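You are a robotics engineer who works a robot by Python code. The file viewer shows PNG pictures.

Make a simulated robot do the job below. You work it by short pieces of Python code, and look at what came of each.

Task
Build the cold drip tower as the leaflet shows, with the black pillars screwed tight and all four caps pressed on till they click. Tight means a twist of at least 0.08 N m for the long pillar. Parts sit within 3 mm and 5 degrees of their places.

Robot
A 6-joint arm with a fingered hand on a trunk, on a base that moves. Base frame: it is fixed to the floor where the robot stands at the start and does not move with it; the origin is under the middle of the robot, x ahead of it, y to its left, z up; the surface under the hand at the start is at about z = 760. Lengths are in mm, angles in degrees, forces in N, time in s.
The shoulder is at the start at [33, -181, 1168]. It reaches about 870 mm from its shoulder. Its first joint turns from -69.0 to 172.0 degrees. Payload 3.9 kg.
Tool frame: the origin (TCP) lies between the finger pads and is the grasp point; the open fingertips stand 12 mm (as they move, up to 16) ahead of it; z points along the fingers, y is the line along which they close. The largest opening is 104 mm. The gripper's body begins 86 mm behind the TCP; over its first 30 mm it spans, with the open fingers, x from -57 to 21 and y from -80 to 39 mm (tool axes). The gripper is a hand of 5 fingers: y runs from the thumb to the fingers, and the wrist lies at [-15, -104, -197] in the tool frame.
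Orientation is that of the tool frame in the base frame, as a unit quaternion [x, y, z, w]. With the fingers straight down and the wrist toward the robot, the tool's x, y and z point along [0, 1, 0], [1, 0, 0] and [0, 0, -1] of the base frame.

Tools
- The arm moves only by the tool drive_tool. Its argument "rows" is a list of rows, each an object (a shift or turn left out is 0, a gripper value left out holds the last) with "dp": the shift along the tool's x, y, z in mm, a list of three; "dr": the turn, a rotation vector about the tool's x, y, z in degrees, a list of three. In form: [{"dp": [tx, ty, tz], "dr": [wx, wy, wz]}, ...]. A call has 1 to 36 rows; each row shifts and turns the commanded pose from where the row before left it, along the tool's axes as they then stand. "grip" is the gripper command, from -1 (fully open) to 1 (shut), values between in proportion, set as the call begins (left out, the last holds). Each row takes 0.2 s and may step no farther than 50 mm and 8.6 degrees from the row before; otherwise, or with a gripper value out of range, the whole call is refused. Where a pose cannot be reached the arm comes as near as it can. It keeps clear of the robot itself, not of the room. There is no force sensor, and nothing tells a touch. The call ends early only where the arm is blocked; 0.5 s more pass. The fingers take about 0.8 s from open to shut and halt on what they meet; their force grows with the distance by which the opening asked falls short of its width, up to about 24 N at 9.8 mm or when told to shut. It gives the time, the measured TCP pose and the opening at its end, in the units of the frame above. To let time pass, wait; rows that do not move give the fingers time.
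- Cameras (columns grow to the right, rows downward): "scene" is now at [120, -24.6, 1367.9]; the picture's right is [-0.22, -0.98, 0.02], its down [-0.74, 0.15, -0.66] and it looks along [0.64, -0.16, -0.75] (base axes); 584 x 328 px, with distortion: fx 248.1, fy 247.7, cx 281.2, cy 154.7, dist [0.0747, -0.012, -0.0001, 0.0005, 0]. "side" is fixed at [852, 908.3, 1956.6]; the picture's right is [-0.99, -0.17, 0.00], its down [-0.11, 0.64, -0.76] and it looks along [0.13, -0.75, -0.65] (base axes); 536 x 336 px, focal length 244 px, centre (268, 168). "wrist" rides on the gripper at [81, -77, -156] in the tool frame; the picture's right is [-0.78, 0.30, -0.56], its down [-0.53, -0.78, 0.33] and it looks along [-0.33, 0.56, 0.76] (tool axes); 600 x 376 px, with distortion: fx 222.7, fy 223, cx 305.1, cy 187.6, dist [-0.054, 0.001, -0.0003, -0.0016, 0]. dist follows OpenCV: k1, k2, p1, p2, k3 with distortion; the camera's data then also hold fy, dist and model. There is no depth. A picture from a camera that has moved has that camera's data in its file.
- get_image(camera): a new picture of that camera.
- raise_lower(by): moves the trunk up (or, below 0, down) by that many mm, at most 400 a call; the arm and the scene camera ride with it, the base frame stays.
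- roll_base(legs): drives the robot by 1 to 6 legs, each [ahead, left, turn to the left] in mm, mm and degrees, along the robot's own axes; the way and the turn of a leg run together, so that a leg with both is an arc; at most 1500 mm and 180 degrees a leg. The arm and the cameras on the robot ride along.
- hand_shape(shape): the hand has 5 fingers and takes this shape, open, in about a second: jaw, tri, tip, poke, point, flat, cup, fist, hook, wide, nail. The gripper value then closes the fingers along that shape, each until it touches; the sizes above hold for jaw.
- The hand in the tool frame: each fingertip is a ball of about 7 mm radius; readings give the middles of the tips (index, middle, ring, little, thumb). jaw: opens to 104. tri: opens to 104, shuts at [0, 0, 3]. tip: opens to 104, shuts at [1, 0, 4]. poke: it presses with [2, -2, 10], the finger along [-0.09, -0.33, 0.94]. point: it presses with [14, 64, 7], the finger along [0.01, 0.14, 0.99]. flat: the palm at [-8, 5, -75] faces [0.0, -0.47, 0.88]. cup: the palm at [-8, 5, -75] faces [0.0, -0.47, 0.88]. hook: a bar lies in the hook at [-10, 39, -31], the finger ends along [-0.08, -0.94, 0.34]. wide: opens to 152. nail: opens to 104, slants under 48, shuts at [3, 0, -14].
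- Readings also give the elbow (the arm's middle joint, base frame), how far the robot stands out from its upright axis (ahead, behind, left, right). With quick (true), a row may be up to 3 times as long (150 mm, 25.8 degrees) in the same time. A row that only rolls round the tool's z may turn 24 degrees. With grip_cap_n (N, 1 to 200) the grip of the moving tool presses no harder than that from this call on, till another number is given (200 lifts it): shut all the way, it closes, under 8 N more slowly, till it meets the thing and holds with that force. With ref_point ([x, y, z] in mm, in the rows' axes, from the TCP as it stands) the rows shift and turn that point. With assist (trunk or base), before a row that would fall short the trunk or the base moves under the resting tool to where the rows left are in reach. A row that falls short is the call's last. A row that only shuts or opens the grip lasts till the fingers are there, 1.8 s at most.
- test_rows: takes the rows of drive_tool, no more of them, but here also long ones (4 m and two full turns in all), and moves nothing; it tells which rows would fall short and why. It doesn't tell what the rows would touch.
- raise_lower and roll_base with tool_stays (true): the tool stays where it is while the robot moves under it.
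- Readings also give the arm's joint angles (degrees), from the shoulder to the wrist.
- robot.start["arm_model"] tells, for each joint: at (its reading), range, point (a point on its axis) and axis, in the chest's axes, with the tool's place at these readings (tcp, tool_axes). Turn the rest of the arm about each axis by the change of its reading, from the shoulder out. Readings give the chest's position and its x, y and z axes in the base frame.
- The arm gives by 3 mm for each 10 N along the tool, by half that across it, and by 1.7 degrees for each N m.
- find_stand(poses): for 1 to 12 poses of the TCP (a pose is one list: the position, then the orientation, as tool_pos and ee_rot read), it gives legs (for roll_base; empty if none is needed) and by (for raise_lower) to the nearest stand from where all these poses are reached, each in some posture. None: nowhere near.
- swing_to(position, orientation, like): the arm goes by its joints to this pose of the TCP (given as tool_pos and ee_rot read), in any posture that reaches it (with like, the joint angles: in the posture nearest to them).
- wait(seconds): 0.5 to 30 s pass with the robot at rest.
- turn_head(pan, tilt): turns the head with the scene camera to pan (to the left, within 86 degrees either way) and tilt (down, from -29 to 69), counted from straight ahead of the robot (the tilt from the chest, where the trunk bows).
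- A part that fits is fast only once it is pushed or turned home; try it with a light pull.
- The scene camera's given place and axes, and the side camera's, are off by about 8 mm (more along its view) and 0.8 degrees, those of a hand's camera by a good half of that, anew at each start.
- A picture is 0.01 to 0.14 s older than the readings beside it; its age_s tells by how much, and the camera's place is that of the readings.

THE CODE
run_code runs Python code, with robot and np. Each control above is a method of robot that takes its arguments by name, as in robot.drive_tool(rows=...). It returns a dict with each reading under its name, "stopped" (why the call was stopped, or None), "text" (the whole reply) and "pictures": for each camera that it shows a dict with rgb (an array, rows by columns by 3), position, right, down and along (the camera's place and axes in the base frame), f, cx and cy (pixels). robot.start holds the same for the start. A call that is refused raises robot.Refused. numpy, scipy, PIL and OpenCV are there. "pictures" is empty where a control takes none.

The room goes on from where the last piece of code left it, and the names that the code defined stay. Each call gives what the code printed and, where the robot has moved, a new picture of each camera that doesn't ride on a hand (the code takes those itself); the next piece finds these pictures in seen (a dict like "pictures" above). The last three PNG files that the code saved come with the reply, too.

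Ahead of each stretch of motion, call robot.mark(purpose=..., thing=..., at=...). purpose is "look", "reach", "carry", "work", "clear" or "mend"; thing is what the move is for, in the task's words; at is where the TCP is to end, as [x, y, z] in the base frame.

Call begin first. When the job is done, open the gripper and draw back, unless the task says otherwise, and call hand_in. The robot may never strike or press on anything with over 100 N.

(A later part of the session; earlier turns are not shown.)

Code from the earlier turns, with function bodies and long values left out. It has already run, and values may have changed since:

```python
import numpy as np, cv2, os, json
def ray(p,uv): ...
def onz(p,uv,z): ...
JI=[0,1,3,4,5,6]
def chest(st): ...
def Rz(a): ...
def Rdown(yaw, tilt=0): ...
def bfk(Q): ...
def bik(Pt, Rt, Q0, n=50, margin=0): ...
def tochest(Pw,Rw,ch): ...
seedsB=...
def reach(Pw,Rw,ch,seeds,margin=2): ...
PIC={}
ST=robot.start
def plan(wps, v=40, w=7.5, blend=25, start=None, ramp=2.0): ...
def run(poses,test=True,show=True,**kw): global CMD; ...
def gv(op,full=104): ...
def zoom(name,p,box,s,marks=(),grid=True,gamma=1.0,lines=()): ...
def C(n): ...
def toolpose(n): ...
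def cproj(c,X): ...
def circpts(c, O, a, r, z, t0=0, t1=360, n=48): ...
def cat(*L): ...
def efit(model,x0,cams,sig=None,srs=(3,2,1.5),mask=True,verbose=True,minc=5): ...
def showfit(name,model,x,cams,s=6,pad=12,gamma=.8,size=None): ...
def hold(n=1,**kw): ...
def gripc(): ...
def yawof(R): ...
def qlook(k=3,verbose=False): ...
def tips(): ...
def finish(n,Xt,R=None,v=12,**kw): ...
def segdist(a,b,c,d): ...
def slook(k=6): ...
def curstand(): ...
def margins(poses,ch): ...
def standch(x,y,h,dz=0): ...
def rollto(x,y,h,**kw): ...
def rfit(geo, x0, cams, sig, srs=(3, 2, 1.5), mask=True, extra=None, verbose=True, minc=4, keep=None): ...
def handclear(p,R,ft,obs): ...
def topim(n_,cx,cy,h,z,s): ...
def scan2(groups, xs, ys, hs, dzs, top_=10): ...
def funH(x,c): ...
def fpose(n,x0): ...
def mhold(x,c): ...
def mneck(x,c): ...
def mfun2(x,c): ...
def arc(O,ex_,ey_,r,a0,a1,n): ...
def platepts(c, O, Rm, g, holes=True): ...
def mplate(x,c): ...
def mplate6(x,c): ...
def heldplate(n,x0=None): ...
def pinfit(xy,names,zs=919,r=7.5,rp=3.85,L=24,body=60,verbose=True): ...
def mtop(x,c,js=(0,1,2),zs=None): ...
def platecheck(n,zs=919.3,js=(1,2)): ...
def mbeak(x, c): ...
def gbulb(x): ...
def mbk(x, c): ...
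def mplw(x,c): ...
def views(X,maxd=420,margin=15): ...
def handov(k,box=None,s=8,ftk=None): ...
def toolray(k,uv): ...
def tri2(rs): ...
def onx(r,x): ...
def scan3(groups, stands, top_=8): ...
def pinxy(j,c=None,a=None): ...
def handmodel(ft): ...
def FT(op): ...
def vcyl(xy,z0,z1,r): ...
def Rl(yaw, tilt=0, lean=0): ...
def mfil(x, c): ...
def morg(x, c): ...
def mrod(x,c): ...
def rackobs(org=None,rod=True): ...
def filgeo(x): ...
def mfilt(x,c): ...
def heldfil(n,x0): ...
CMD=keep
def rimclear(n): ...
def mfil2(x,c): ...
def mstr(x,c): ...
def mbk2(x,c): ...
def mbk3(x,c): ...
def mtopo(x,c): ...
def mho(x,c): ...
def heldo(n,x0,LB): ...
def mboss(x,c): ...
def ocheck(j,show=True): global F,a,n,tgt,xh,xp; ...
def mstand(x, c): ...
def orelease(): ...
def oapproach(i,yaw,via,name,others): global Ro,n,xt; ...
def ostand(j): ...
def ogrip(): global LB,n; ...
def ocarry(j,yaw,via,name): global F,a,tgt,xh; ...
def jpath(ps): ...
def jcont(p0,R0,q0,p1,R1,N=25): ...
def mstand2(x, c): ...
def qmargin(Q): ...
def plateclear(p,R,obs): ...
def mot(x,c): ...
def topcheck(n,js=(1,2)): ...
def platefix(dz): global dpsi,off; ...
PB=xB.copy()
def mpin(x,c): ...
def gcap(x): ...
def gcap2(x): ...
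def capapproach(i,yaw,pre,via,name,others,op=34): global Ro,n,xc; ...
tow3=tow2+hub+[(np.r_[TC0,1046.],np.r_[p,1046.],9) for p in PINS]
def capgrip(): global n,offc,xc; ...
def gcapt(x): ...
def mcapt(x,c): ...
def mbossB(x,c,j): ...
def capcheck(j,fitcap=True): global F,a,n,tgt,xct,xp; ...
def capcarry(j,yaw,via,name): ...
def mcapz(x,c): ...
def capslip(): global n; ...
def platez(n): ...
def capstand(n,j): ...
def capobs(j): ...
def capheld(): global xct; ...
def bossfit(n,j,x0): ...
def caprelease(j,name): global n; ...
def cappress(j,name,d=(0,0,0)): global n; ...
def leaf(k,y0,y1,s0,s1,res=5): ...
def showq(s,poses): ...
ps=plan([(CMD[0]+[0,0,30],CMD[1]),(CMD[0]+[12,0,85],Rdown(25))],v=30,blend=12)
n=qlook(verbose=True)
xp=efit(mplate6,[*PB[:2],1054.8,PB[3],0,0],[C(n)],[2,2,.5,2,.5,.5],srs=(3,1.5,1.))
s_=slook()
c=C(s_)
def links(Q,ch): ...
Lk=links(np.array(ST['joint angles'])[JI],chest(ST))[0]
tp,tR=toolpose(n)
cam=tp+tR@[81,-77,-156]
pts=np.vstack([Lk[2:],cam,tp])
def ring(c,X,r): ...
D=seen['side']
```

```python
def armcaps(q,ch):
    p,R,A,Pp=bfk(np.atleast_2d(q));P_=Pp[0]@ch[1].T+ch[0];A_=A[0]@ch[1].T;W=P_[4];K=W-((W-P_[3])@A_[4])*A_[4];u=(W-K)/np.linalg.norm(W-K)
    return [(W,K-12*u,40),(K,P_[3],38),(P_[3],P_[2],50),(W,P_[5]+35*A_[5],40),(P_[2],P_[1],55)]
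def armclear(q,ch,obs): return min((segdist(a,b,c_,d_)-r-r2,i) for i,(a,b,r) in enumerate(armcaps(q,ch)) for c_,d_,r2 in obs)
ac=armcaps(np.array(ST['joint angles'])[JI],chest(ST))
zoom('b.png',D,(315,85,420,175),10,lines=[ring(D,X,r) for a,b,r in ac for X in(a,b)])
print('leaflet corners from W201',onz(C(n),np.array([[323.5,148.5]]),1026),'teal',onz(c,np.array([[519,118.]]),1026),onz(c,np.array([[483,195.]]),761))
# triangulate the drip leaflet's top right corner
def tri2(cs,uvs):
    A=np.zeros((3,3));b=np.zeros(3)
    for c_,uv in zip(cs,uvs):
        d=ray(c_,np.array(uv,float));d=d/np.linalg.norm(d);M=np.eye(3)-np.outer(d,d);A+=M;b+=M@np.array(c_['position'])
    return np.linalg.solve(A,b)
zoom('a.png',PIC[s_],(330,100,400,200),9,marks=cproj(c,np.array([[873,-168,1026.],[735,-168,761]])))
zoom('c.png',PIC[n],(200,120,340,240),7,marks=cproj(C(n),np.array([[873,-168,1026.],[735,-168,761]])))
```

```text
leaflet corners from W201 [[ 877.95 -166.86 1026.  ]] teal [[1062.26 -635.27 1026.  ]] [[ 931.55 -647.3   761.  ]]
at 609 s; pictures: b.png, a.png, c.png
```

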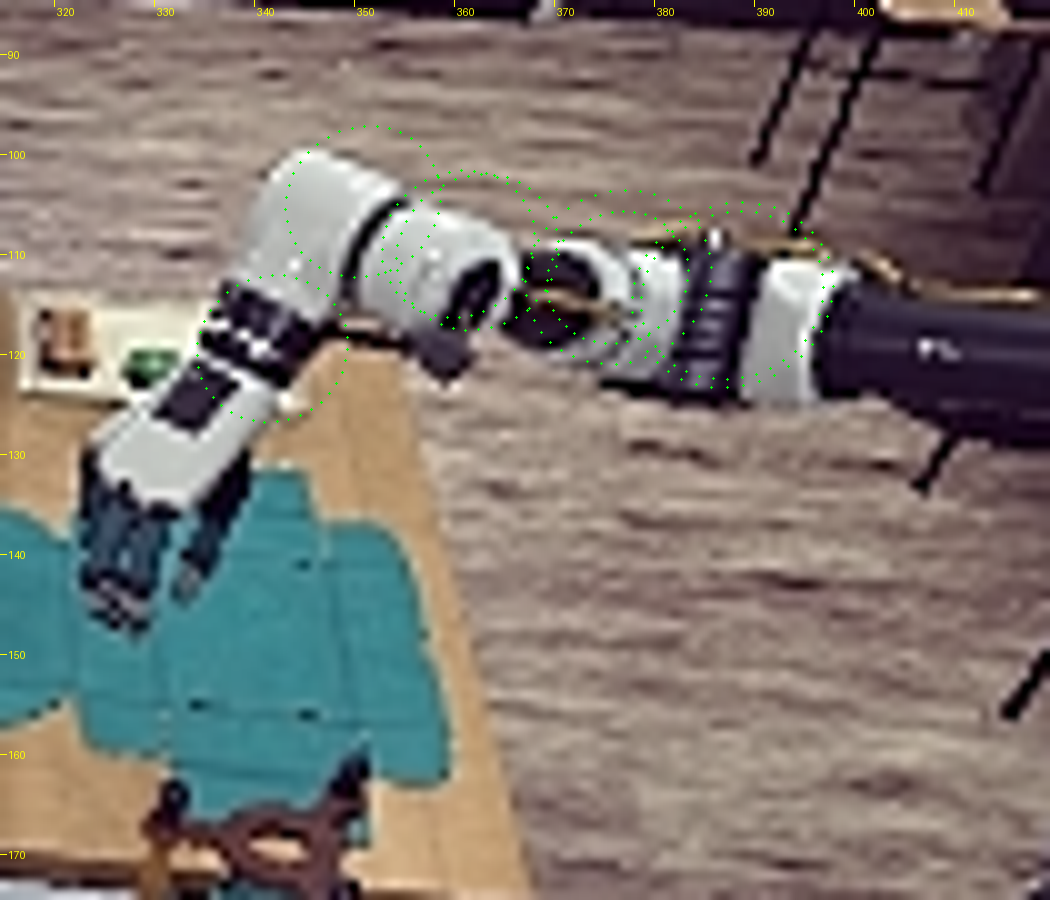

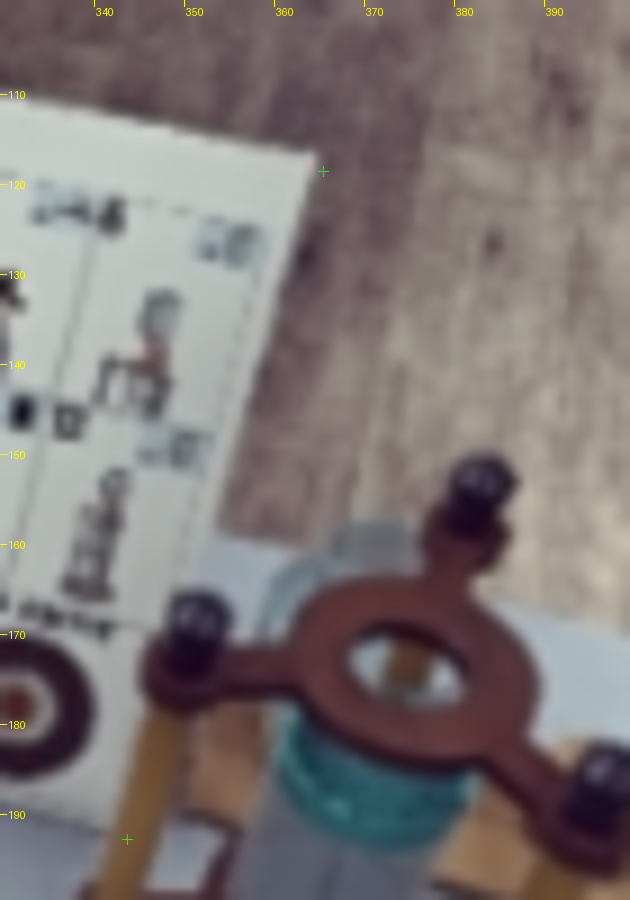

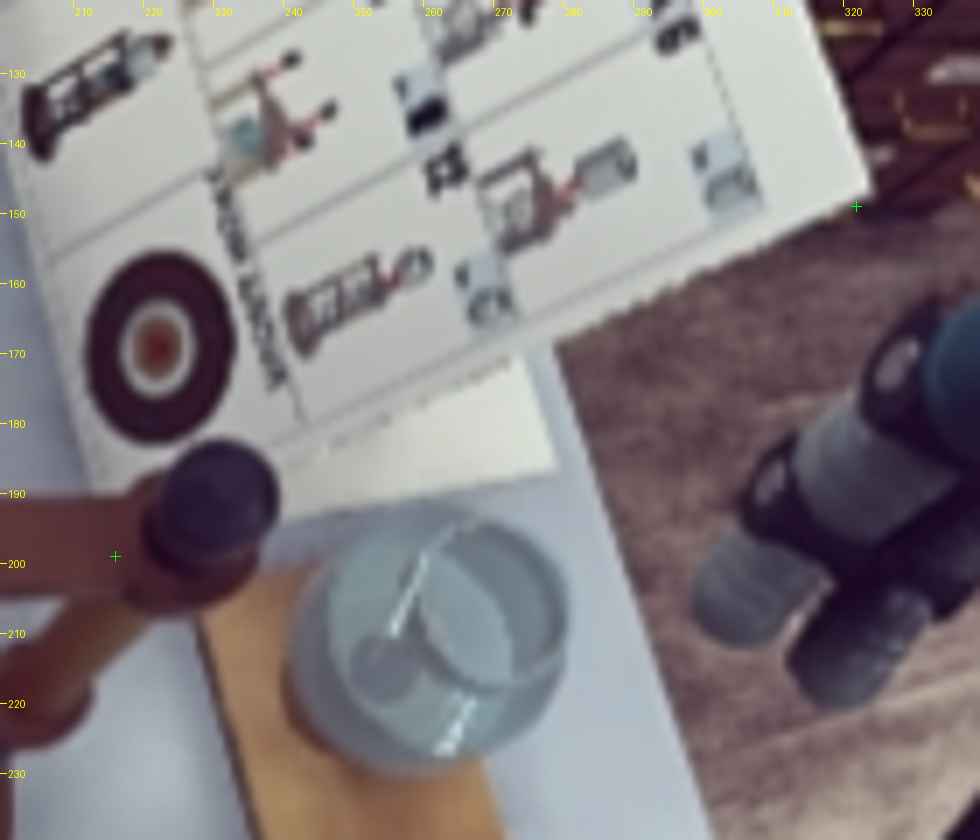

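```python
TOW=tow3+capobs(0)+capobs(1)+capobs(2)
TOWh=[o for o in TOW if max(o[0][2],o[1][2])>990]
LEAF=[(np.array([735,y,761.]),np.array([877,y,1030.]),2) for y in(-166,-146,-126,-106,-86,-66)]
PK=np.array([802.1,-234.6,894])
out=[]
for dz in(0,-50):
    ch=standch(*curstand(),dz)
    oo=[(y,l) for y in range(-10,101,10) for l in(0,-10,-20,-30,-40)]
    poses=[(PK,Rl(y,0,l)) for y,l in oo];m,Q=margins(poses,ch)
    m2,Q2=margins([((592.8,-231.8,z),Rl(y,0,l)) for l in(0,-10,-20,-30,-40) for y in range(0,101,10) for z in(1140,1195)],ch);m2=m2.reshape(5,-1,2).min(2)
    print('dz',dz,'place margins by lean (rows) and yaw 0..100');print(m2.round(0))
    for (y,l),(p,R),mm,q in zip(oo,poses,m,Q):
        if mm<3: continue
        a=armclear(q,ch,TOWh);h=handclear(p,R,FT(70),TOWh);lf=handclear(p,R,FT(70),LEAF)
        if min(a[0],h[0],lf[0])>8: print(dz,y,l,'margin',round(mm),'arm',round(a[0]),a[1],'hand',round(h[0]),h[1],'leaf',round(lf[0]),lf[1],q.round(0))
```

```text
dz 0 place margins by lean (rows) and yaw 0..100
[[-1. -1.  3. 14. 17. 11. 10. 13. 17. 16.  9.]
 [ 2. 15.  9. -1. -2.  5. 11. 17. 15.  6. -1.]
 [-1. -1. -1. -1. -1.  4. 13. 18.  8. -1. -1.]
 [-1. -1. -1. -1. -1.  5. 16. 14.  2. -1. -1.]
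 [-1. -1. -1. -1. -8.  7. 18.  9. -1. -1. -1.]]
dz -50 place margins by lean (rows) and yaw 0..100
[[-1. -1. -1.  4. 14.  9.  9. 12. 14.  8.  2.]
 [-1.  5.  3. -1. -1.  2. 10. 15.  8. -1. -1.]
 [-1. -1. -1. -1. -8.  1. 12. 11.  2. -1. -1.]
 [-1. -1. -1. -1. -1.  3. 15.  8. -1. -1. -1.]
 [-1. -1. -1. -1. -1.  6. 17.  5. -1. -1. -1.]]
-50 0 -40 margin 45 arm 20 1 hand 40 15 leaf 58 1 [ 35.  35.  49.  58. -45.  15.]
-50 10 -30 margin 38 arm 8 1 hand 36 15 leaf 51 1 [ 44.  34.  40.  53. -52.   0.]
at 609 s; pictures: none, as the robot has not moved
```

```python
def obspts(obs,step=8):
    P_=[];r_=[]
    for a,b,r in obs:
        k=max(2,int(np.linalg.norm(b-a)/step)+1);P_.append(a+(b-a)*np.linspace(0,1,k)[:,None]);r_+= [r]*k
    return np.vstack(P_),np.array(r_)
OP,OR=obspts(TOWh);k_=OP[:,2]>960;OP,OR=OP[k_],OR[k_]
def pseg(A,B,P_,r_):
    v=B-A;s=np.clip(np.einsum('nkj,nj->nk',P_[None]-A[:,None],v)/(v*v).sum(1)[:,None],0,1)
    return (np.linalg.norm(P_[None]-A[:,None]-s[...,None]*v[:,None],axis=2)-r_).min(1)
def armclearN(Q,ch,P_=None,r_=None):
    P_=OP if P_ is None else P_;r_=OR if r_ is None else r_
    p,R,A,Pp=bfk(Q);Pw=Pp@ch[1].T+ch[0];Aw=A@ch[1].T;W=Pw[:,4];K=W-((W-Pw[:,3])*Aw[:,4]).sum(1)[:,None]*Aw[:,4];u=(W-K)/np.linalg.norm(W-K,axis=1)[:,None]
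    return np.min([pseg(a,b,P_,r_)-r for a,b,r in [(W,K-12*u,40),(K,Pw[:,3],38),(Pw[:,3],Pw[:,2],50),(W,Pw[:,5]+35*Aw[:,5],40)]],0)
oo=[(y,l) for y in range(-70,111,10) for l in(20,10,0,-10,-20,-30,-40)]
hc={o:(handclear(PK,Rl(o[0],0,o[1]),FT(68),TOWh)[0],handclear(PK,Rl(o[0],0,o[1]),FT(68),LEAF)[0]) for o in oo}
print('hand clearance tower/leaflet: rows yaw, cols lean 20..-40')
for y in range(-70,111,10): print(y,' '.join('%4d/%3d'%hc[(y,l)] for l in(20,10,0,-10,-20,-30,-40)))
ok=[o for o in oo if hc[o][0]>12 and hc[o][1]>10]
import time;t0=time.time();R_=[]
for y in(-330,-260,-190,-100,0,100,200):
  for h in(25,36,48,60):
    for dz in(0,-50,-100):
        ch=standch(13,y,h,dz);Q=reach(np.tile(PK,(len(ok),1)),[Rl(a,0,l) for a,l in ok],ch,seedsB[:2],0);m=qmargin(Q);i=np.where(m>8)[0]
        if len(i):
            cl=armclearN(Q[i],ch)
            R_+=[(round(c_),round(m[j]),(y,h,dz),ok[j]) for j,c_ in zip(i,cl) if c_>15]
print(time.time()-t0,len(R_))
for l in(0,10,-10,20,-20,-30):
    print('lean',l,sorted([r for r in R_ if r[3][1]==l],key=lambda r:-min(r[0],40)-min(r[1],25))[:8])
```

```text
hand clearance tower/leaflet: rows yaw, cols lean 20..-40
-70  108/-12   94/-24   69/  5   43/ 22   18/ 22   -2/ 21  -19/ 21
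-60  108/-23   84/ -6   58/ 19   29/ 27    1/ 27  -22/ 27  -41/ 26
-50   99/-12   73/ 11   44/ 34   12/ 34  -18/ 33  -45/ 33  -40/ 33
-40   87/  8   60/ 31   27/ 41   -6/ 40  -38/ 40  -39/ 40  -17/ 39
-30   73/ 24   43/ 40   10/ 48  -20/ 47  -35/ 47  -14/ 47   -2/ 46
-20   56/ 23   25/ 37   -3/ 52  -23/ 54  -13/ 54   10/ 54   13/ 53
-10   36/ 21    8/ 34  -12/ 47  -11/ 60    9/ 61   18/ 60   28/ 60
0   16/ 17   -5/ 29  -11/ 42    5/ 54   20/ 57   28/ 57   39/ 57
10   -3/ 15  -13/ 26    0/ 38   19/ 47   25/ 50   36/ 50   52/ 50
20  -19/ 17  -10/ 25   14/ 33   16/ 40   28/ 44   44/ 43   67/ 43
30  -26/ 14    0/ 20    3/ 26   16/ 32   32/ 37   55/ 36   82/ 36
40  -16/ 11  -11/ 15    0/ 20   16/ 25   40/ 30   68/ 30   97/ 30
50  -20/  9  -20/ 12   -2/ 16   22/ 20   51/ 24   81/ 24  108/ 24
60  -26/  8  -18/ 12    6/ 14   34/ 16   64/ 19   95/ 20  114/ 20
70  -10/  7    1/  8   22/ 10   49/ 13   78/ 16  108/ 17  121/ 17
80   14/ 11   24/  8   41/  7   65/  7   92/  9  121/ 13  128/ 16
90   39/ 14   47/ 12   60/  9   81/  5  106/  4  130/  5  130/  8
100   64/ 16   69/ 15   80/ 13   97/  9  119/  4  123/  0  123/  0
110   79/ 18   91/ 18   98/ 17  113/ 13  116/  9  116/  3  116/ -1
7.890538930892944 225
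lean 0 [(48, 25, (-330, 60, -100), (70, 0)), (37, 32, (-330, 60, -50), (70, 0)), (37, 23, (-260, 60, -50), (70, 0)), (51, 15, (-260, 60, -100), (70, 0)), (31, 17, (-190, 60, -50), (70, 0)), (20, 26, (100, 36, -100), (-60, 0)), (18, 22, (-330, 48, -100), (70, 0)), (19, 12, (200, 48, -100), (-50, 0))]
lean 10 [(53, 25, (-330, 60, -100), (90, 10)), (39, 31, (-330, 60, -50), (90, 10)), (35, 28, (-330, 60, -100), (100, 10)), (37, 23, (-260, 60, -50), (90, 10)), (55, 15, (-260, 60, -100), (90, 10)), (31, 20, (-260, 60, -100), (100, 10)), (30, 17, (-190, 60, -50), (90, 10)), (19, 28, (100, 36, -100), (-40, 10))]
lean -10 [(49, 30, (-330, 60, -50), (50, -10)), (50, 26, (-330, 60, -100), (60, -10)), (46, 24, (-330, 60, -100), (50, -10)), (49, 22, (-260, 60, -50), (50, -10)), (35, 27, (-260, 60, 0), (40, -10)), (34, 34, (-330, 60, 0), (40, -10)), (38, 20, (-190, 60, 0), (40, -10)), (47, 17, (-260, 60, -100), (60, -10))]
lean 20 [(55, 28, (-330, 60, -50), (100, 20)), (40, 25, (-260, 60, 0), (90, 20)), (46, 26, (-260, 60, 0), (100, 20)), (63, 24, (-330, 60, -100), (110, 20)), (37, 33, (-330, 60, 0), (90, 20)), (48, 22, (-330, 60, -100), (100, 20)), (37, 25, (200, 36, -100), (-10, 20)), (37, 24, (-260, 60, -50), (110, 20))]
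lean -20 [(46, 33, (-330, 60, 0), (30, -20)), (59, 29, (-330, 60, -50), (40, -20)), (55, 26, (-330, 60, -100), (50, -20)), (49, 26, (-260, 60, 0), (30, -20)), (38, 34, (-330, 48, -100), (40, -20)), (38, 33, (-260, 48, -100), (30, -20)), (37, 30, (-330, 48, -50), (30, -20)), (37, 42, (-330, 48, -100), (30, -20))]
lean -30 [(42, 31, (-330, 36, -100), (20, -30)), (49, 39, (-330, 48, -50), (20, -30)), (42, 40, (-330, 48, -100), (20, -30)), (61, 40, (-330, 48, -100), (30, -30)), (50, 31, (-330, 60, 0), (20, -30)), (41, 25, (-330, 60, -50), (20, -30)), (77, 27, (-330, 60, -50), (30, -30)), (48, 36, (-260, 48, -50), (20, -30))]
at 609 s; pictures: none, as the robot has not moved
```

```python
oo=[(y,l) for y in(25,30,35,40) for l in(-12,-15,-18,-21)]
for o in oo: hc[o]=(handclear(PK,Rl(o[0],0,o[1]),FT(68),TOWh)[0],handclear(PK,Rl(o[0],0,o[1]),FT(68),LEAF)[0])
for st in[(13,-190,54,0),(13,-190,58,0),(13,-190,62,0),(13,-230,58,0)]:
    ch=standch(*st);Q=reach(np.tile(PK,(len(oo),1)),[Rl(a,0,l) for a,l in oo],ch,seedsB[:2],0);m=qmargin(Q);cl=armclearN(np.nan_to_num(Q),ch)
    print(st,' | '.join(f'{o} m{mm:.0f} a{c_:.0f} h{hc[o][0]:.0f}/{hc[o][1]:.0f}' for o,mm,c_ in zip(oo,m,cl) if mm>8 and c_>20 and hc[o][0]>18))
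def scan4(groups,stands,top_=8):
    Pw=[];Rw=[];ix=[]
    for gi,(nm_,pp,oo) in enumerate(groups):
        for yi,o in enumerate(oo):
            for p in pp: Pw.append(p);Rw.append(Rl(*o));ix.append((gi,yi))
    Pw=np.array(Pw,float);Rw=np.array(Rw);ix=np.array(ix);Pc=[];Rc=[]
    for s in stands:
        a,b_=tochest(Pw,Rw,standch(*s));Pc.append(a);Rc.append(b_)
    Q=reach(np.vstack(Pc),np.vstack(Rc),(np.zeros(3),np.eye(3)),seedsB[:2],0);M=qmargin(Q).reshape(len(stands),-1);res=[]
    for si,s in enumerate(stands):
        r=[]
        for gi,(nm_,pp,oo) in enumerate(groups):
            m=[M[si][(ix[:,0]==gi)&(ix[:,1]==yi)].min() for yi in range(len(oo))];r.append((nm_,round(max(m)),oo[int(np.argmax(m))]))
        res.append((min(a[1] for a in r),sum(a[1]>3 for a in r),s,r))
    res.sort(key=lambda t:(-t[1],-t[0]))
    for t in res[:top_]: print(t[0],t[1],t[2],' '.join(f'{a}:{m}@{o}' for a,m,o in t[3]))
    return res
TT=np.array([592.8,-231.8])
g=[('bulb',[(*TT,1140),(*TT,1195)],[(y,0,-18) for y in range(-40,100,15)]),
   ('rod0',[(*TT,1160),(*TT,1295)],[(y,0,0) for y in range(-40,120,15)]),
   ('rod-20',[(*TT,1160),(*TT,1295)],[(y,0,-20) for y in range(-40,120,15)]),
   ('rod+20',[(*TT,1160),(*TT,1295)],[(y,0,20) for y in range(-40,120,15)]),
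   ('top',[(*TT,1150),(*TT,1205)],[(y,0,0) for y in range(-40,100,15)]),
   ('rodpick',[(620,122,908),(620,122,965)],[(y,0,0) for y in range(-20,120,15)]),
   ('lidpick',[(492,182,778)],[(y,0,0) for y in range(-20,120,15)]),
   ('cap',[(647,87,783)],[(y,0,0) for y in range(-20,120,15)])]
res=scan4(g,[(10,y,h,0) for y in(60,130,200,260) for h in(-5,5,13,22)],16)
```

```text
(13, -190, 54, 0) (25, -15) m27 a20 h23/39 | (25, -18) m27 a31 h27/41 | (25, -21) m27 a34 h32/41 | (30, -12) m28 a21 h19/34 | (30, -15) m28 a30 h23/36 | (30, -18) m28 a29 h29/37 | (35, -12) m28 a26 h19/30 | (35, -15) m20 a30 h25/32
(13, -190, 58, 0) (25, -18) m21 a31 h27/41 | (25, -21) m21 a43 h32/41 | (30, -12) m21 a21 h19/34 | (30, -15) m22 a34 h23/36 | (30, -18) m22 a42 h29/37 | (30, -21) m24 a37 h34/37 | (35, -12) m22 a34 h19/30 | (35, -15) m23 a37 h25/32 | (40, -12) m24 a34 h21/27
(13, -190, 62, 0) (25, -18) m15 a30 h27/41 | (25, -21) m16 a46 h32/41 | (30, -15) m16 a35 h23/36 | (30, -18) m17 a47 h29/37 | (30, -21) m18 a51 h34/37 | (35, -12) m16 a37 h19/30 | (35, -15) m17 a46 h25/32 | (35, -18) m19 a44 h31/34 | (40, -12) m18 a45 h21/27
(13, -230, 58, 0) (25, -18) m25 a25 h27/41 | (25, -21) m25 a39 h32/41 | (30, -15) m25 a30 h23/36 | (30, -18) m26 a42 h29/37 | (30, -21) m26 a44 h34/37 | (35, -12) m26 a32 h19/30 | (35, -15) m26 a42 h25/32 | (35, -18) m27 a39 h31/34 | (40, -12) m27 a37 h21/27
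10 8 (10, 260, 5, 0) bulb:28@(-25, 0, -18) rod0:10@(-10, 0, 0) rod-20:16@(-25, 0, -20) rod+20:12@(20, 0, 20) top:20@(5, 0, 0) rodpick:27@(55, 0, 0) lidpick:20@(115, 0, 0) cap:23@(25, 0, 0)
9 8 (10, 260, 13, 0) bulb:16@(20, 0, -18) rod0:9@(20, 0, 0) rod-20:11@(5, 0, -20) rod+20:10@(5, 0, 20) top:17@(35, 0, 0) rodpick:29@(55, 0, 0) lidpick:22@(100, 0, 0) cap:33@(40, 0, 0)
7 8 (10, 200, 13, 0) bulb:17@(20, 0, -18) rod0:9@(5, 0, 0) rod-20:7@(5, 0, -20) rod+20:8@(20, 0, 20) top:16@(-25, 0, 0) rodpick:26@(55, 0, 0) lidpick:18@(115, 0, 0) cap:29@(40, 0, 0)
6 8 (10, 130, 13, 0) bulb:20@(-40, 0, -18) rod0:6@(20, 0, 0) rod-20:10@(5, 0, -20) rod+20:11@(65, 0, 20) top:21@(5, 0, 0) rodpick:23@(70, 0, 0) lidpick:14@(115, 0, 0) cap:24@(40, 0, 0)
6 8 (10, 200, 5, 0) bulb:25@(-10, 0, -18) rod0:6@(5, 0, 0) rod-20:12@(-10, 0, -20) rod+20:9@(35, 0, 20) top:17@(5, 0, 0) rodpick:23@(70, 0, 0) lidpick:16@(115, 0, 0) cap:21@(25, 0, 0)
1 7 (10, 130, 5, 0) bulb:20@(-10, 0, -18) rod0:1@(20, 0, 0) rod-20:8@(-10, 0, -20) rod+20:4@(50, 0, 20) top:12@(20, 0, 0) rodpick:16@(85, 0, 0) lidpick:7@(100, 0, 0) cap:7@(10, 0, 0)
0 7 (10, 60, 13, 0) bulb:25@(-10, 0, -18) rod0:0@(35, 0, 0) rod-20:11@(5, 0, -20) rod+20:7@(65, 0, 20) top:15@(35, 0, 0) rodpick:17@(85, 0, 0) lidpick:7@(100, 0, 0) cap:15@(25, 0, 0)
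-1 7 (10, 200, -5, 0) bulb:20@(-25, 0, -18) rod0:10@(-40, 0, 0) rod-20:15@(20, 0, -20) rod+20:14@(-25, 0, 20) top:16@(-10, 0, 0) rodpick:13@(70, 0, 0) lidpick:8@(100, 0, 0) cap:-1@(-20, 0, 0)
-1 7 (10, 260, -5, 0) bulb:25@(-25, 0, -18) rod0:15@(-40, 0, 0) rod-20:17@(-25, 0, -20) rod+20:20@(-40, 0, 20) top:21@(-10, 0, 0) rodpick:17@(55, 0, 0) lidpick:14@(100, 0, 0) cap:-1@(-20, 0, 0)
-1 5 (10, 60, 22, 0) bulb:11@(50, 0, -18) rod0:3@(65, 0, 0) rod-20:-1@(-40, 0, -20) rod+20:-1@(-40, 0, 20) top:8@(80, 0, 0) rodpick:23@(85, 0, 0) lidpick:14@(115, 0, 0) cap:28@(55, 0, 0)
-1 5 (10, 130, -5, 0) bulb:16@(-10, 0, -18) rod0:6@(-40, 0, 0) rod-20:7@(-10, 0, -20) rod+20:10@(-25, 0, 20) top:12@(-25, 0, 0) rodpick:3@(55, 0, 0) lidpick:-1@(85, 0, 0) cap:-1@(-20, 0, 0)
-1 5 (10, 130, 22, 0) bulb:10@(50, 0, -18) rod0:-1@(-40, 0, 0) rod-20:-1@(-40, 0, -20) rod+20:-1@(-40, 0, 20) top:4@(80, 0, 0) rodpick:26@(70, 0, 0) lidpick:18@(115, 0, 0) cap:32@(55, 0, 0)
-1 4 (10, 60, -5, 0) bulb:12@(-40, 0, -18) rod0:4@(-40, 0, 0) rod-20:3@(-40, 0, -20) rod+20:9@(-25, 0, 20) top:11@(-40, 0, 0) rodpick:-1@(-20, 0, 0) lidpick:-1@(-20, 0, 0) cap:-1@(-20, 0, 0)
-1 4 (10, 60, 5, 0) bulb:15@(5, 0, -18) rod0:-1@(-40, 0, 0) rod-20:4@(5, 0, -20) rod+20:2@(-25, 0, 20) top:7@(20, 0, 0) rodpick:8@(70, 0, 0) lidpick:-1@(-20, 0, 0) cap:-1@(-20, 0, 0)
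-1 4 (10, 260, 22, 0) bulb:7@(35, 0, -18) rod0:-1@(-40, 0, 0) rod-20:-1@(-40, 0, -20) rod+20:0@(-40, 0, 20) top:0@(65, 0, 0) rodpick:38@(40, 0, 0) lidpick:28@(100, 0, 0) cap:39@(40, 0, 0)
-1 3 (10, 200, 22, 0) bulb:1@(50, 0, -18) rod0:-1@(-40, 0, 0) rod-20:-1@(-40, 0, -20) rod+20:-1@(-40, 0, 20) top:3@(65, 0, 0) rodpick:32@(55, 0, 0) lidpick:23@(115, 0, 0) cap:38@(55, 0, 0)
at 609 s; pictures: none, as the robot has not moved
```

```python
RB=Rl(33,0,-15);HV=np.array([802,-236,1030.])
ps=plan([((770,-262,1130),Rl(37,0,-10)),(HV,RB)],v=35,blend=30)
J=jpath(ps);print(J.round(0));ch=chest(ST)
print('arm',armclearN(J[:,3:9],ch).round(0),'hand',[round(handclear(p,R,FT(68),TOWh+LEAF)[0]) for p,R in ps])
q=J[-1,3:9][None]
for h in(36,41,46,51,57):
    ch=standch(13,-190,h,0);Pc,Rc=tochest(HV,RB,ch);q,e=bik(Pc,Rc,q,40);print(h,q.round(0),e.round(1),armclearN(q,ch).round(0))
for z in(1000,970,940,915,893):
    Pc,Rc=tochest(np.array([802,-234.6,z]),RB,ch);q,e=bik(Pc,Rc,q,40);print(z,q.round(0),e.round(1),armclearN(q,ch).round(0),np.round(handclear(np.array([802,-234.6,z]),RB,FT(68),TOWh+LEAF)))
```

```text
[[ 693. -301. 1155.   25.   62.   98.   68.  -81.   -2.    0.]
 [ 715. -290. 1148.   33.   54.   90.   61.  -86.   -4.    0.]
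 [ 743. -276. 1139.   41.   47.   80.   55.  -88.   -7.    0.]
 [ 767. -262. 1123.   47.   42.   69.   50.  -86.   -9.    0.]
 [ 781. -253. 1096.   49.   39.   61.   47.  -82.  -12.    0.]
 [ 791. -245. 1066.   51.   37.   53.   46.  -77.  -15.    0.]
 [ 798. -239. 1042.   54.   35.   45.   46.  -73.  -18.    0.]
 [ 802. -236. 1030.   56.   34.   39.   45.  -70.  -21.    0.]]
arm [180. 171. 139. 118. 102.  88.  80.  79.] hand [78, 87, 83, 82, 80, 74, 56, 47]
36 [[ 56.  34.  39.  45. -70. -21.]] [0.] [79.]
41 [[ 46.  42.  50.  52. -71. -15.]] [0.] [73.]
46 [[ 35.  51.  57.  61. -69.  -9.]] [0.] [83.]
51 [[ 21.  62.  63.  73. -62.  -4.]] [0.] [108.]
57 [[ -9.  82.  68. 103. -42.  -2.]] [0.] [108.]
1000 [[ -2.  74.  65.  94. -45.  -4.]] [0.] [97.] [37.  1.]
970 [[  4.  68.  60.  89. -47.  -8.]] [0.] [78.] [31.  1.]
940 [[  9.  63.  54.  85. -48. -13.]] [0.] [60.] [29.  1.]
915 [[ 14.  59.  48.  83. -49. -18.]] [0.] [48.] [24. 15.]
893 [[ 20.  56.  39.  82. -49. -25.]] [0.] [36.] [24. 15.]
at 609 s; pictures: none, as the robot has not moved
```

```python
oo=[(y,l) for y in(5,10,15,20,25,30) for l in(-15,-18,-21,-24,-27,-30)]
for o in oo: hc[o]=(handclear(PK,Rl(o[0],0,o[1]),FT(68),TOWh)[0],handclear(PK,Rl(o[0],0,o[1]),FT(68),LEAF)[0])
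for st in[(13,-190,h,dz) for h in(42,45,48,51) for dz in(0,-40)]+[(13,-250,h,0) for h in(45,48,51,54)]:
    ch=standch(*st);RR=[Rl(a,0,l) for a,l in oo];Q=reach(np.tile(PK,(len(oo),1)),RR,ch,seedsB[:2],0);m=qmargin(Q);cl=armclearN(np.nan_to_num(Q),ch)
    m2=np.min([qmargin(reach(np.tile(p,(len(oo),1)),RR,ch,seedsB[:2],0)) for p in([802,-235,1000],[802,-235,1100],[790,-235,1190])],0)
    print(st,' | '.join(f'{o} m{mm:.0f}/{mb:.0f} a{c_:.0f} h{hc[o][0]:.0f}' for o,mm,mb,c_ in zip(oo,m,m2,cl) if mm>8 and c_>20 and hc[o][0]>20))
```

```text
(13, -190, 42, 0) (10, -30) m25/24 a21 h36 | (15, -24) m14/27 a28 h32
(13, -190, 42, -40) (15, -30) m36/25 a22 h40
(13, -190, 45, 0) (10, -30) m35/14 a21 h36 | (15, -27) m25/17 a25 h36 | (20, -21) m24/21 a21 h30
(13, -190, 45, -40) (10, -30) m34/15 a23 h36 | (15, -27) m35/18 a22 h36 | (15, -30) m34/17 a28 h40 | (20, -27) m35/20 a22 h39 | (20, -30) m27/19 a21 h45
(13, -190, 48, 0) (10, -30) m33/-16 a26 h36 | (15, -24) m34/7 a20 h32 | (15, -27) m34/5 a26 h36 | (15, -30) m26/3 a30 h40 | (20, -21) m35/11 a21 h30 | (20, -24) m26/10 a25 h34 | (25, -18) m29/14 a20 h27
(13, -190, 48, -40) (10, -30) m29/-20 a21 h36 | (15, -27) m30/7 a28 h36 | (15, -30) m30/5 a36 h40 | (20, -21) m31/13 a21 h30 | (20, -24) m31/12 a27 h34 | (20, -27) m30/10 a32 h39 | (20, -30) m30/9 a31 h45 | (25, -21) m32/15 a23 h32 | (25, -24) m31/14 a22 h37 | (25, -27) m26/13 a20 h43
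(13, -190, 51, 0) (10, -30) m29/-1 a27 h36 | (15, -24) m30/-27 a23 h32 | (15, -27) m30/-31 a32 h36 | (15, -30) m30/-1 a37 h40 | (20, -21) m31/-34 a26 h30 | (20, -24) m31/-1 a31 h34 | (20, -27) m22/-1 a31 h39 | (25, -18) m31/-21 a26 h27 | (25, -21) m28/-22 a26 h32 | (30, -15) m32/-28 a22 h23
(13, -190, 51, -40) (15, -27) m25/-12 a26 h36 | (15, -30) m25/-15 a38 h40 | (20, -21) m26/-27 a20 h30 | (20, -24) m26/-29 a32 h34 | (20, -27) m26/-31 a40 h39 | (20, -30) m26/-1 a42 h45 | (25, -18) m27/-25 a26 h27 | (25, -21) m27/-34 a32 h32 | (25, -24) m27/-27 a33 h37 | (25, -27) m27/-28 a30 h43 | (30, -15) m28/8 a25 h23 | (30, -18) m28/7 a26 h29 | (30, -21) m28/7 a24 h34 | (30, -24) m25/7 a21 h41
(13, -250, 45, 0) (10, -30) m36/27 a26 h36 | (15, -24) m33/30 a21 h32 | (15, -27) m27/29 a29 h36 | (20, -21) m23/30 a27 h30 | (25, -15) m23/27 a22 h23
(13, -250, 48, 0) (10, -30) m39/18 a24 h36 | (15, -24) m40/22 a21 h32 | (15, -27) m36/20 a31 h36 | (15, -30) m31/19 a38 h40 | (20, -21) m35/24 a25 h30 | (20, -24) m29/23 a33 h34 | (25, -18) m29/26 a27 h27
(13, -250, 51, 0) (10, -30) m35/4 a21 h36 | (15, -27) m36/9 a29 h36 | (15, -30) m35/7 a42 h40 | (20, -21) m37/15 a25 h30 | (20, -24) m36/13 a36 h34 | (20, -27) m31/11 a41 h39 | (25, -18) m37/17 a29 h27 | (25, -21) m31/16 a34 h32 | (30, -15) m33/19 a28 h23 | (30, -18) m20/18 a33 h29
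(13, -250, 54, 0) (15, -27) m31/-30 a26 h36 | (15, -30) m31/-33 a39 h40 | (20, -21) m32/-16 a21 h30 | (20, -24) m32/-1 a34 h34 | (20, -27) m32/-1 a47 h39 | (20, -30) m31/-1 a49 h45 | (25, -18) m33/4 a27 h27 | (25, -21) m33/-25 a40 h32 | (25, -24) m31/-25 a42 h37 | (30, -15) m33/8 a31 h23 | (30, -18) m33/7 a36 h29
at 609 s; pictures: none, as the robot has not moved
```

```python
D=seen['side']
print('table edge',onz(c,np.array([[300,270.],[455,322]]),761))
zoom('a.png',D,(340,120,536,336),5,lines=[cproj(D,np.array([[13+300*np.cos(t),y+300*np.sin(t),120] for t in np.linspace(0,6.28,60)])) for y in(-190,-250)])
RB=Rl(25,0,-19);ch=standch(13,-250,50,0)
s0=curstand();p0=Rz(50-s0[2])@(CMD[0]-[s0[0],s0[1],0])+[13,-250,0];R0=Rz(50-s0[2])@CMD[1]
ps=plan([((785,-232,1120),Rl(30,0,-15)),((802,-235,1020),RB),((802,-234.6,893),RB)],v=35,blend=30,start=[p0,R0])
q=np.array(ST['joint angles'])[JI][None]
for p,R in ps:
    Pc,Rc=tochest(p,R,ch);q,e=bik(Pc,Rc,q,40);print(p.round(0),q.round(0),e.round(1),armclearN(q,ch).round(0),np.round(handclear(p,R,FT(70),TOWh+LEAF)))
```

```text
table edge [[ 392.27 -107.18  761.  ]
 [ 433.8  -521.19  761.  ]]
[ 698. -203. 1155.] [[ 20.  68. 100.  72. -76.   1.]] [0.] [154.] [58. 12.]
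[ 714. -209. 1149.] [[ 21.  66.  96.  70. -76.   4.]] [0.] [150.] [56. 12.]
[ 734. -215. 1141.] [[ 23.  64.  91.  67. -75.   7.]] [0.] [147.] [57. 12.]
[ 753. -222. 1133.] [[ 25.  62.  86.  65. -75.  10.]] [0.] [146.] [64. 12.]
[ 773. -228. 1124.] [[ 28.  60.  81.  62. -74.  12.]] [0.] [147.] [73. 12.]
[ 787. -232. 1102.] [[ 29.  57.  76.  60. -72.  14.]] [0.] [134.] [78. 12.]
[ 794. -234. 1069.] [[ 28.  55.  72.  59. -68.  12.]] [0.] [118.] [65.  1.]
[ 799. -234. 1035.] [[ 27.  53.  67.  59. -64.  11.]] [0.] [102.] [49.  1.]
[ 802. -235. 1001.] [[ 28.  50.  62.  58. -60.   7.]] [0.] [85.] [39.  1.]
[ 802. -235.  968.] [[ 29.  48.  57.  58. -57.   3.]] [0.] [66.] [34.  1.]
[ 802. -235.  934.] [[ 31.  45.  50.  58. -54.  -3.]] [0.] [46.] [34.  1.]
[ 802. -235.  907.] [[ 35.  43.  41.  58. -51.  -9.]] [0.] [35.] [28. 15.]
[ 802. -235.  893.] [[ 38.  42.  34.  59. -49. -14.]] [0.] [30.] [28. 15.]
at 609 s; pictures: a.png
```

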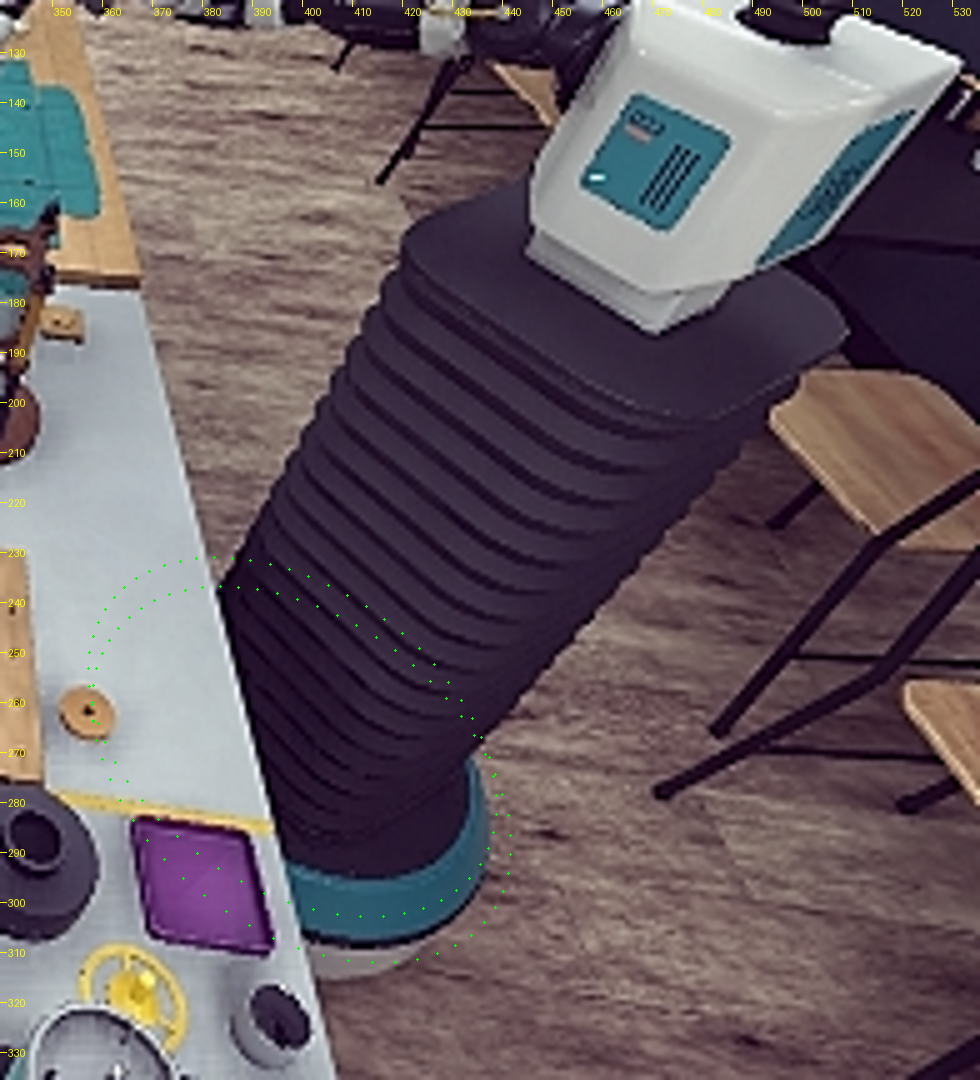

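```python
robot.mark(purpose='reach',thing='glass bulb',at=[802,-234.6,893])
rollto(13,-250,50)
ps=plan([((785,-232,1120),Rl(30,0,-15)),((802,-235,1020),RB),((802,-234.6,935),RB)],v=35,blend=30)
J=jpath(ps);ch=chest(ST);cl=armclearN(J[:,3:9],ch);print(J[-1].round(0),cl.round(0),J[:,4].max());assert cl.min()>35 and J[:,9].max()<1
run(ps,grip=gv(72),grip_cap_n=12)
n=qlook(verbose=True);zoom('a.png',PIC[n],(0,0,600,376),2,grid=False)
print(tips())
```

```text
stand [10.5, -248.1, 50.0] stop None tool [690.6, -202.8, 1157.9] open 34.7
[ 802. -235.  935.   31.   45.   49.   58.  -54.   -3.    0.] [154. 150. 147. 147. 148. 134. 119. 104.  88.  69.  54.  47.] 67.44138738422237
t 614.6 stop None pos [803.5, -234.7, 933.2] err [ 1.5 -0.1 -1.8] rot err [ 0.05 -0.2  -0.03] open 71.1 j [30.3, 45.1, 0.0, 51.0, 57.5, -53.8, -1.7]
W202: 123 lm, corr [-0.16 -1.11  0.49  0.06 -0.   -0.04] med 0.12 tool [ 803.16 -234.28  934.72] vs cmd [ 1.16  0.32 -0.28] [-0.09 -0.01  0.1 ]
[[9.3, 42.3, 3.9], [-8.0, 42.4, 3.8], [-0.5, -44.1, 3.4]]
at 615 s; pictures: scene, side, a.png
```

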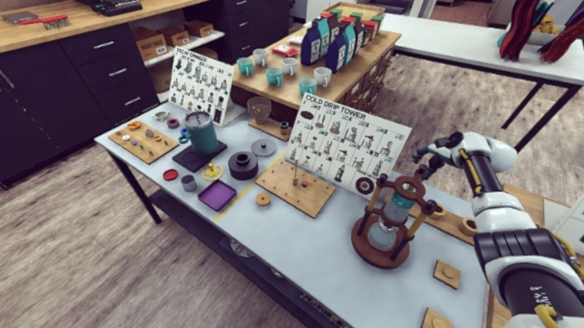

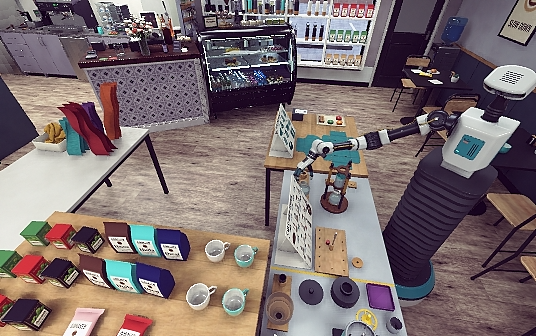

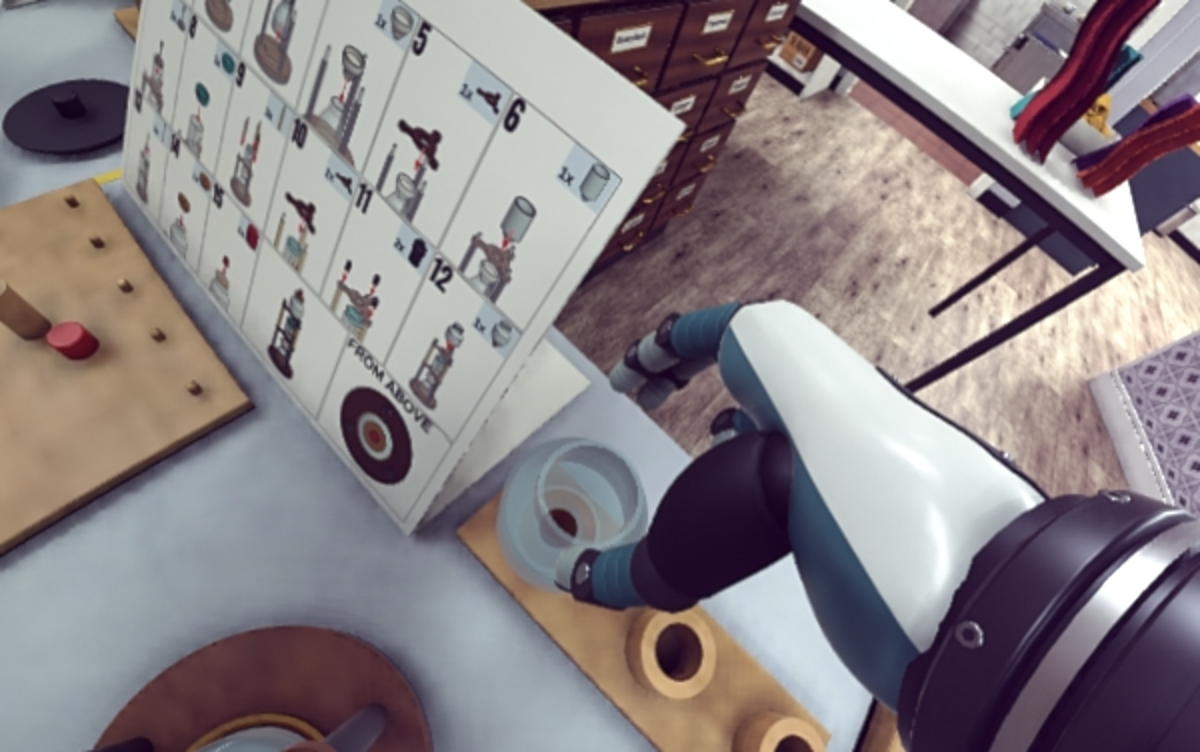

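```python
def gb6(x):
    a=np.array([np.radians(x[3]),np.radians(x[4]),1.]);a/=np.linalg.norm(a)
    return np.array(x[:3],float),a,[(-91.8,29.1),(-70.46,41.8),(-34.04,41.8),(-15.86,27.2),(0,27.2)]
RIN=[24.5]
def rim(x,c):
    O,a,_=gb6(x);return cat(circpts(c,O,a,27.2,0,0,360,60),circpts(c,O,a,RIN[0],0,0,360,60))
cams=[C(n),C('W201'),C('W118'),C('W40')]
xb,mb=rfit(gb6,[802.1,-234.6,898.7,0,0],cams,[2,2,2,.01,.01],extra=rim)
showfit('a.png',mb,xb,cams,size=600)
cams=[C(n)]
xb1,mb=rfit(gb6,xb,cams,[2,2,.1,.01,.01],extra=rim)
tp,tR=toolpose(n);print([ (tR@t).round(1) for t in [(8.7,33,3.9),(-8.5,33,3.9),(0,-34.7,3.3)]])
```

```text
fit [ 801.73 -234.58  898.15    0.     -0.  ] sd [0.02 0.02 0.04 0.01 0.01] n [80, 214, 222, 219] med 0.31
fit [ 801.96 -234.81  898.18    0.     -0.01] sd [0.08 0.06 0.1  0.01 0.01] n [81] med 0.23
[array([25.9, 22.6, -0.9]), array([32.8,  7.9, -6.5]), array([-31.9, -13.7,  -3.1])]
at 615 s; pictures: a.png
```

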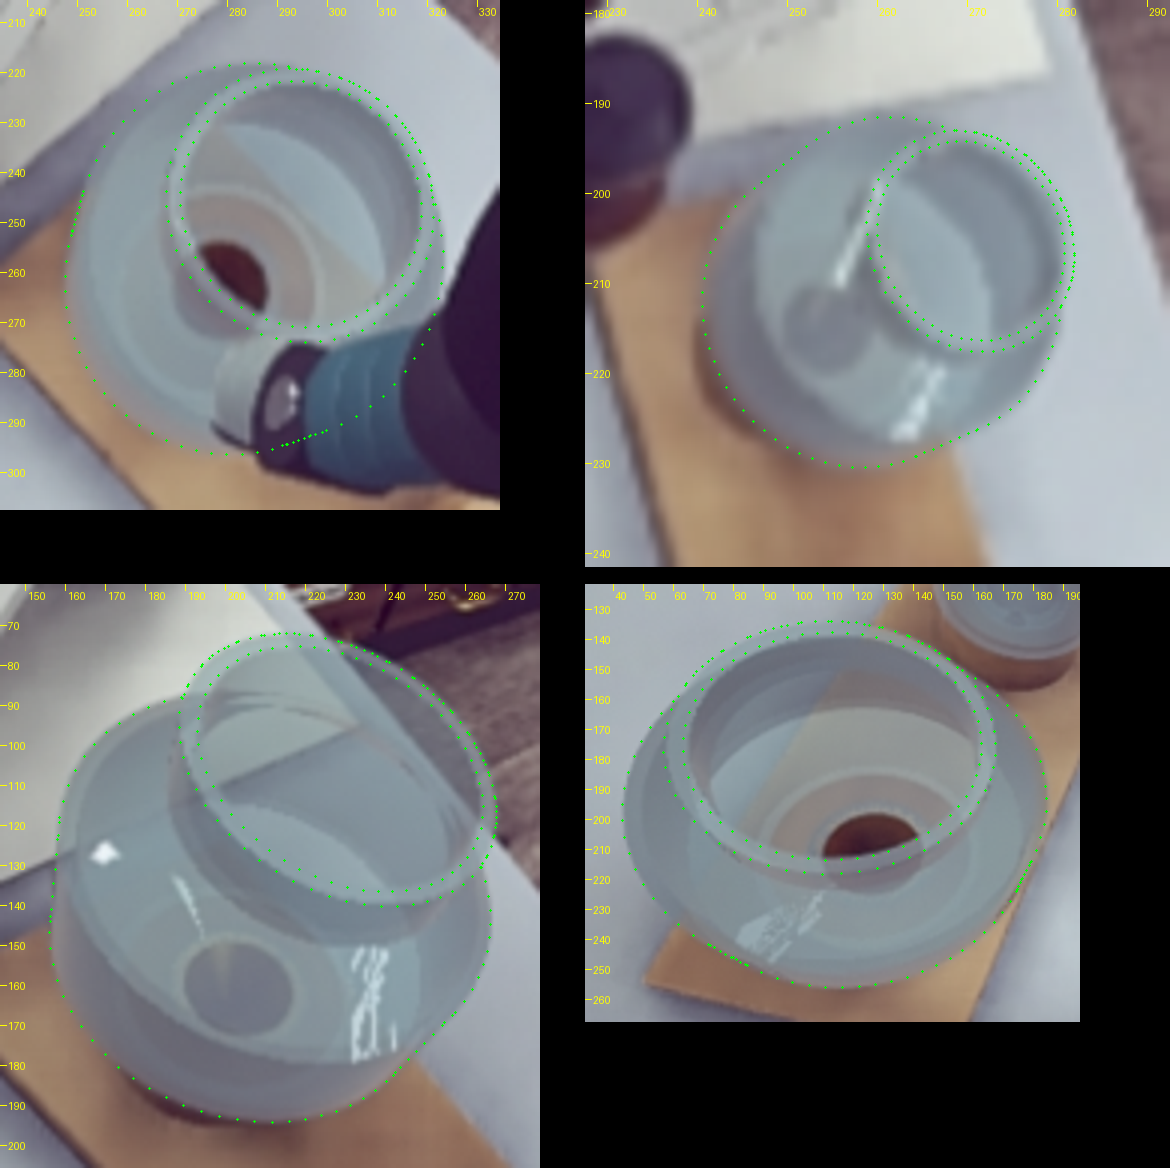

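```python
finish(n,[802.7,-235.7,893.0],v=14)
n=qlook(verbose=True)
cams=[C(n)];xb1,mb=rfit(gb6,xb,cams,[2,2,.1,.01,.01],extra=rim);showfit('a.png',mb,xb1,cams,size=800,pad=40)
```

```text
t 616.0 stop None pos [801.8, -235.6, 892.2] err [ 0.26  0.42 -1.08] rot err [ 0.02 -0.04 -0.  ] open 71.1 j [35.3, 42.0, 0.0, 38.3, 59.2, -49.2, -11.8]
W203: 96 lm, corr [0.25 0.39 0.1  0.07 0.05 0.04] med 0.13 tool [ 801.16 -236.29  892.44] vs cmd [-0.38 -0.27 -0.85] [-0.05 -0.01  0.14]
fit [ 802.05 -234.88  898.2     0.01   -0.01] sd [0.09 0.07 0.1  0.01 0.01] n [67] med 0.31
at 616 s; pictures: scene, side, a.png
```

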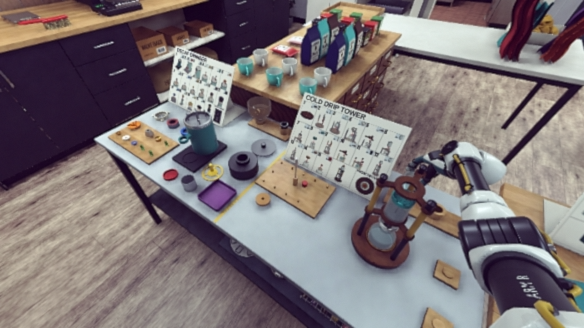

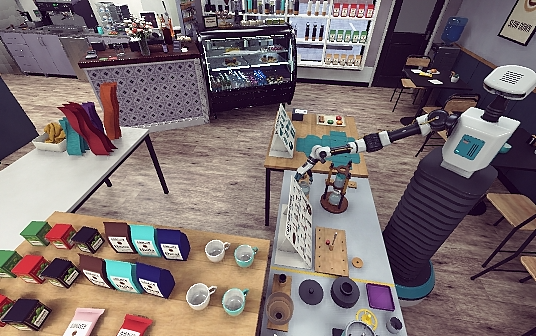

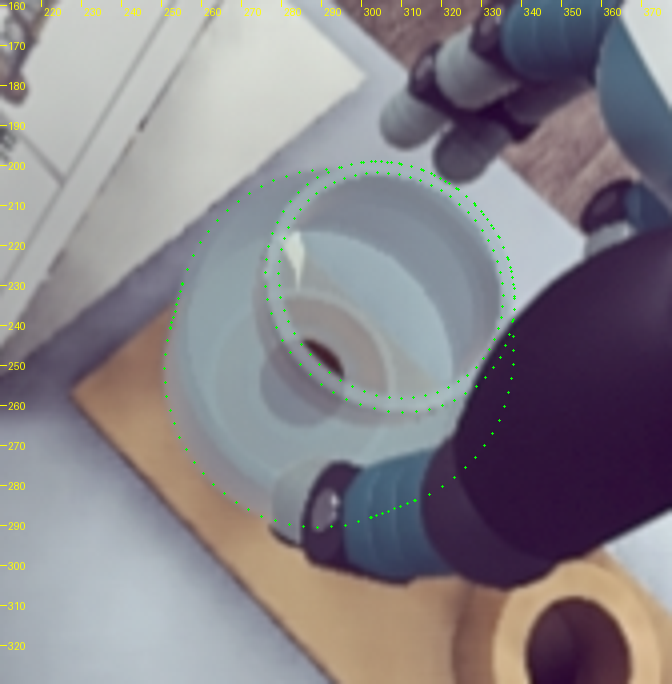

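```python
hold(1,grip=1,grip_cap_n=12)
n=qlook(verbose=True);print(tips(),gripc())
cams=[C(n)];xb1,mb=rfit(gb6,xb1,cams,[2,2,.3,3,3],extra=rim);showfit('a.png',mb,xb1,cams,size=800,pad=40)
```

```text
t 618.4 stop None pos [801.4, -235.4, 892.7] err [-0.14  0.62 -0.58] rot err [ 0.05 -0.2  -0.03] open 46.8 j [34.5, 42.1, 0.0, 39.5, 59.0, -49.3, -10.9]
W204: 98 lm, corr [0.2  0.57 0.06 0.07 0.05 0.04] med 0.12 tool [ 800.81 -235.91  892.88] vs cmd [-0.73  0.11 -0.4 ] [-0.1  -0.08  0.12]
[[9.0, 30.6, 3.5], [-8.7, 30.8, 3.7], [0.1, -32.0, 3.4]] [-0.2  -0.03  3.53]
fit [ 801.31 -234.92  898.3     0.08   -0.63] sd [0.15 0.1  0.29 0.14 0.15] n [68] med 0.21
at 618 s; pictures: scene, side, a.png
```

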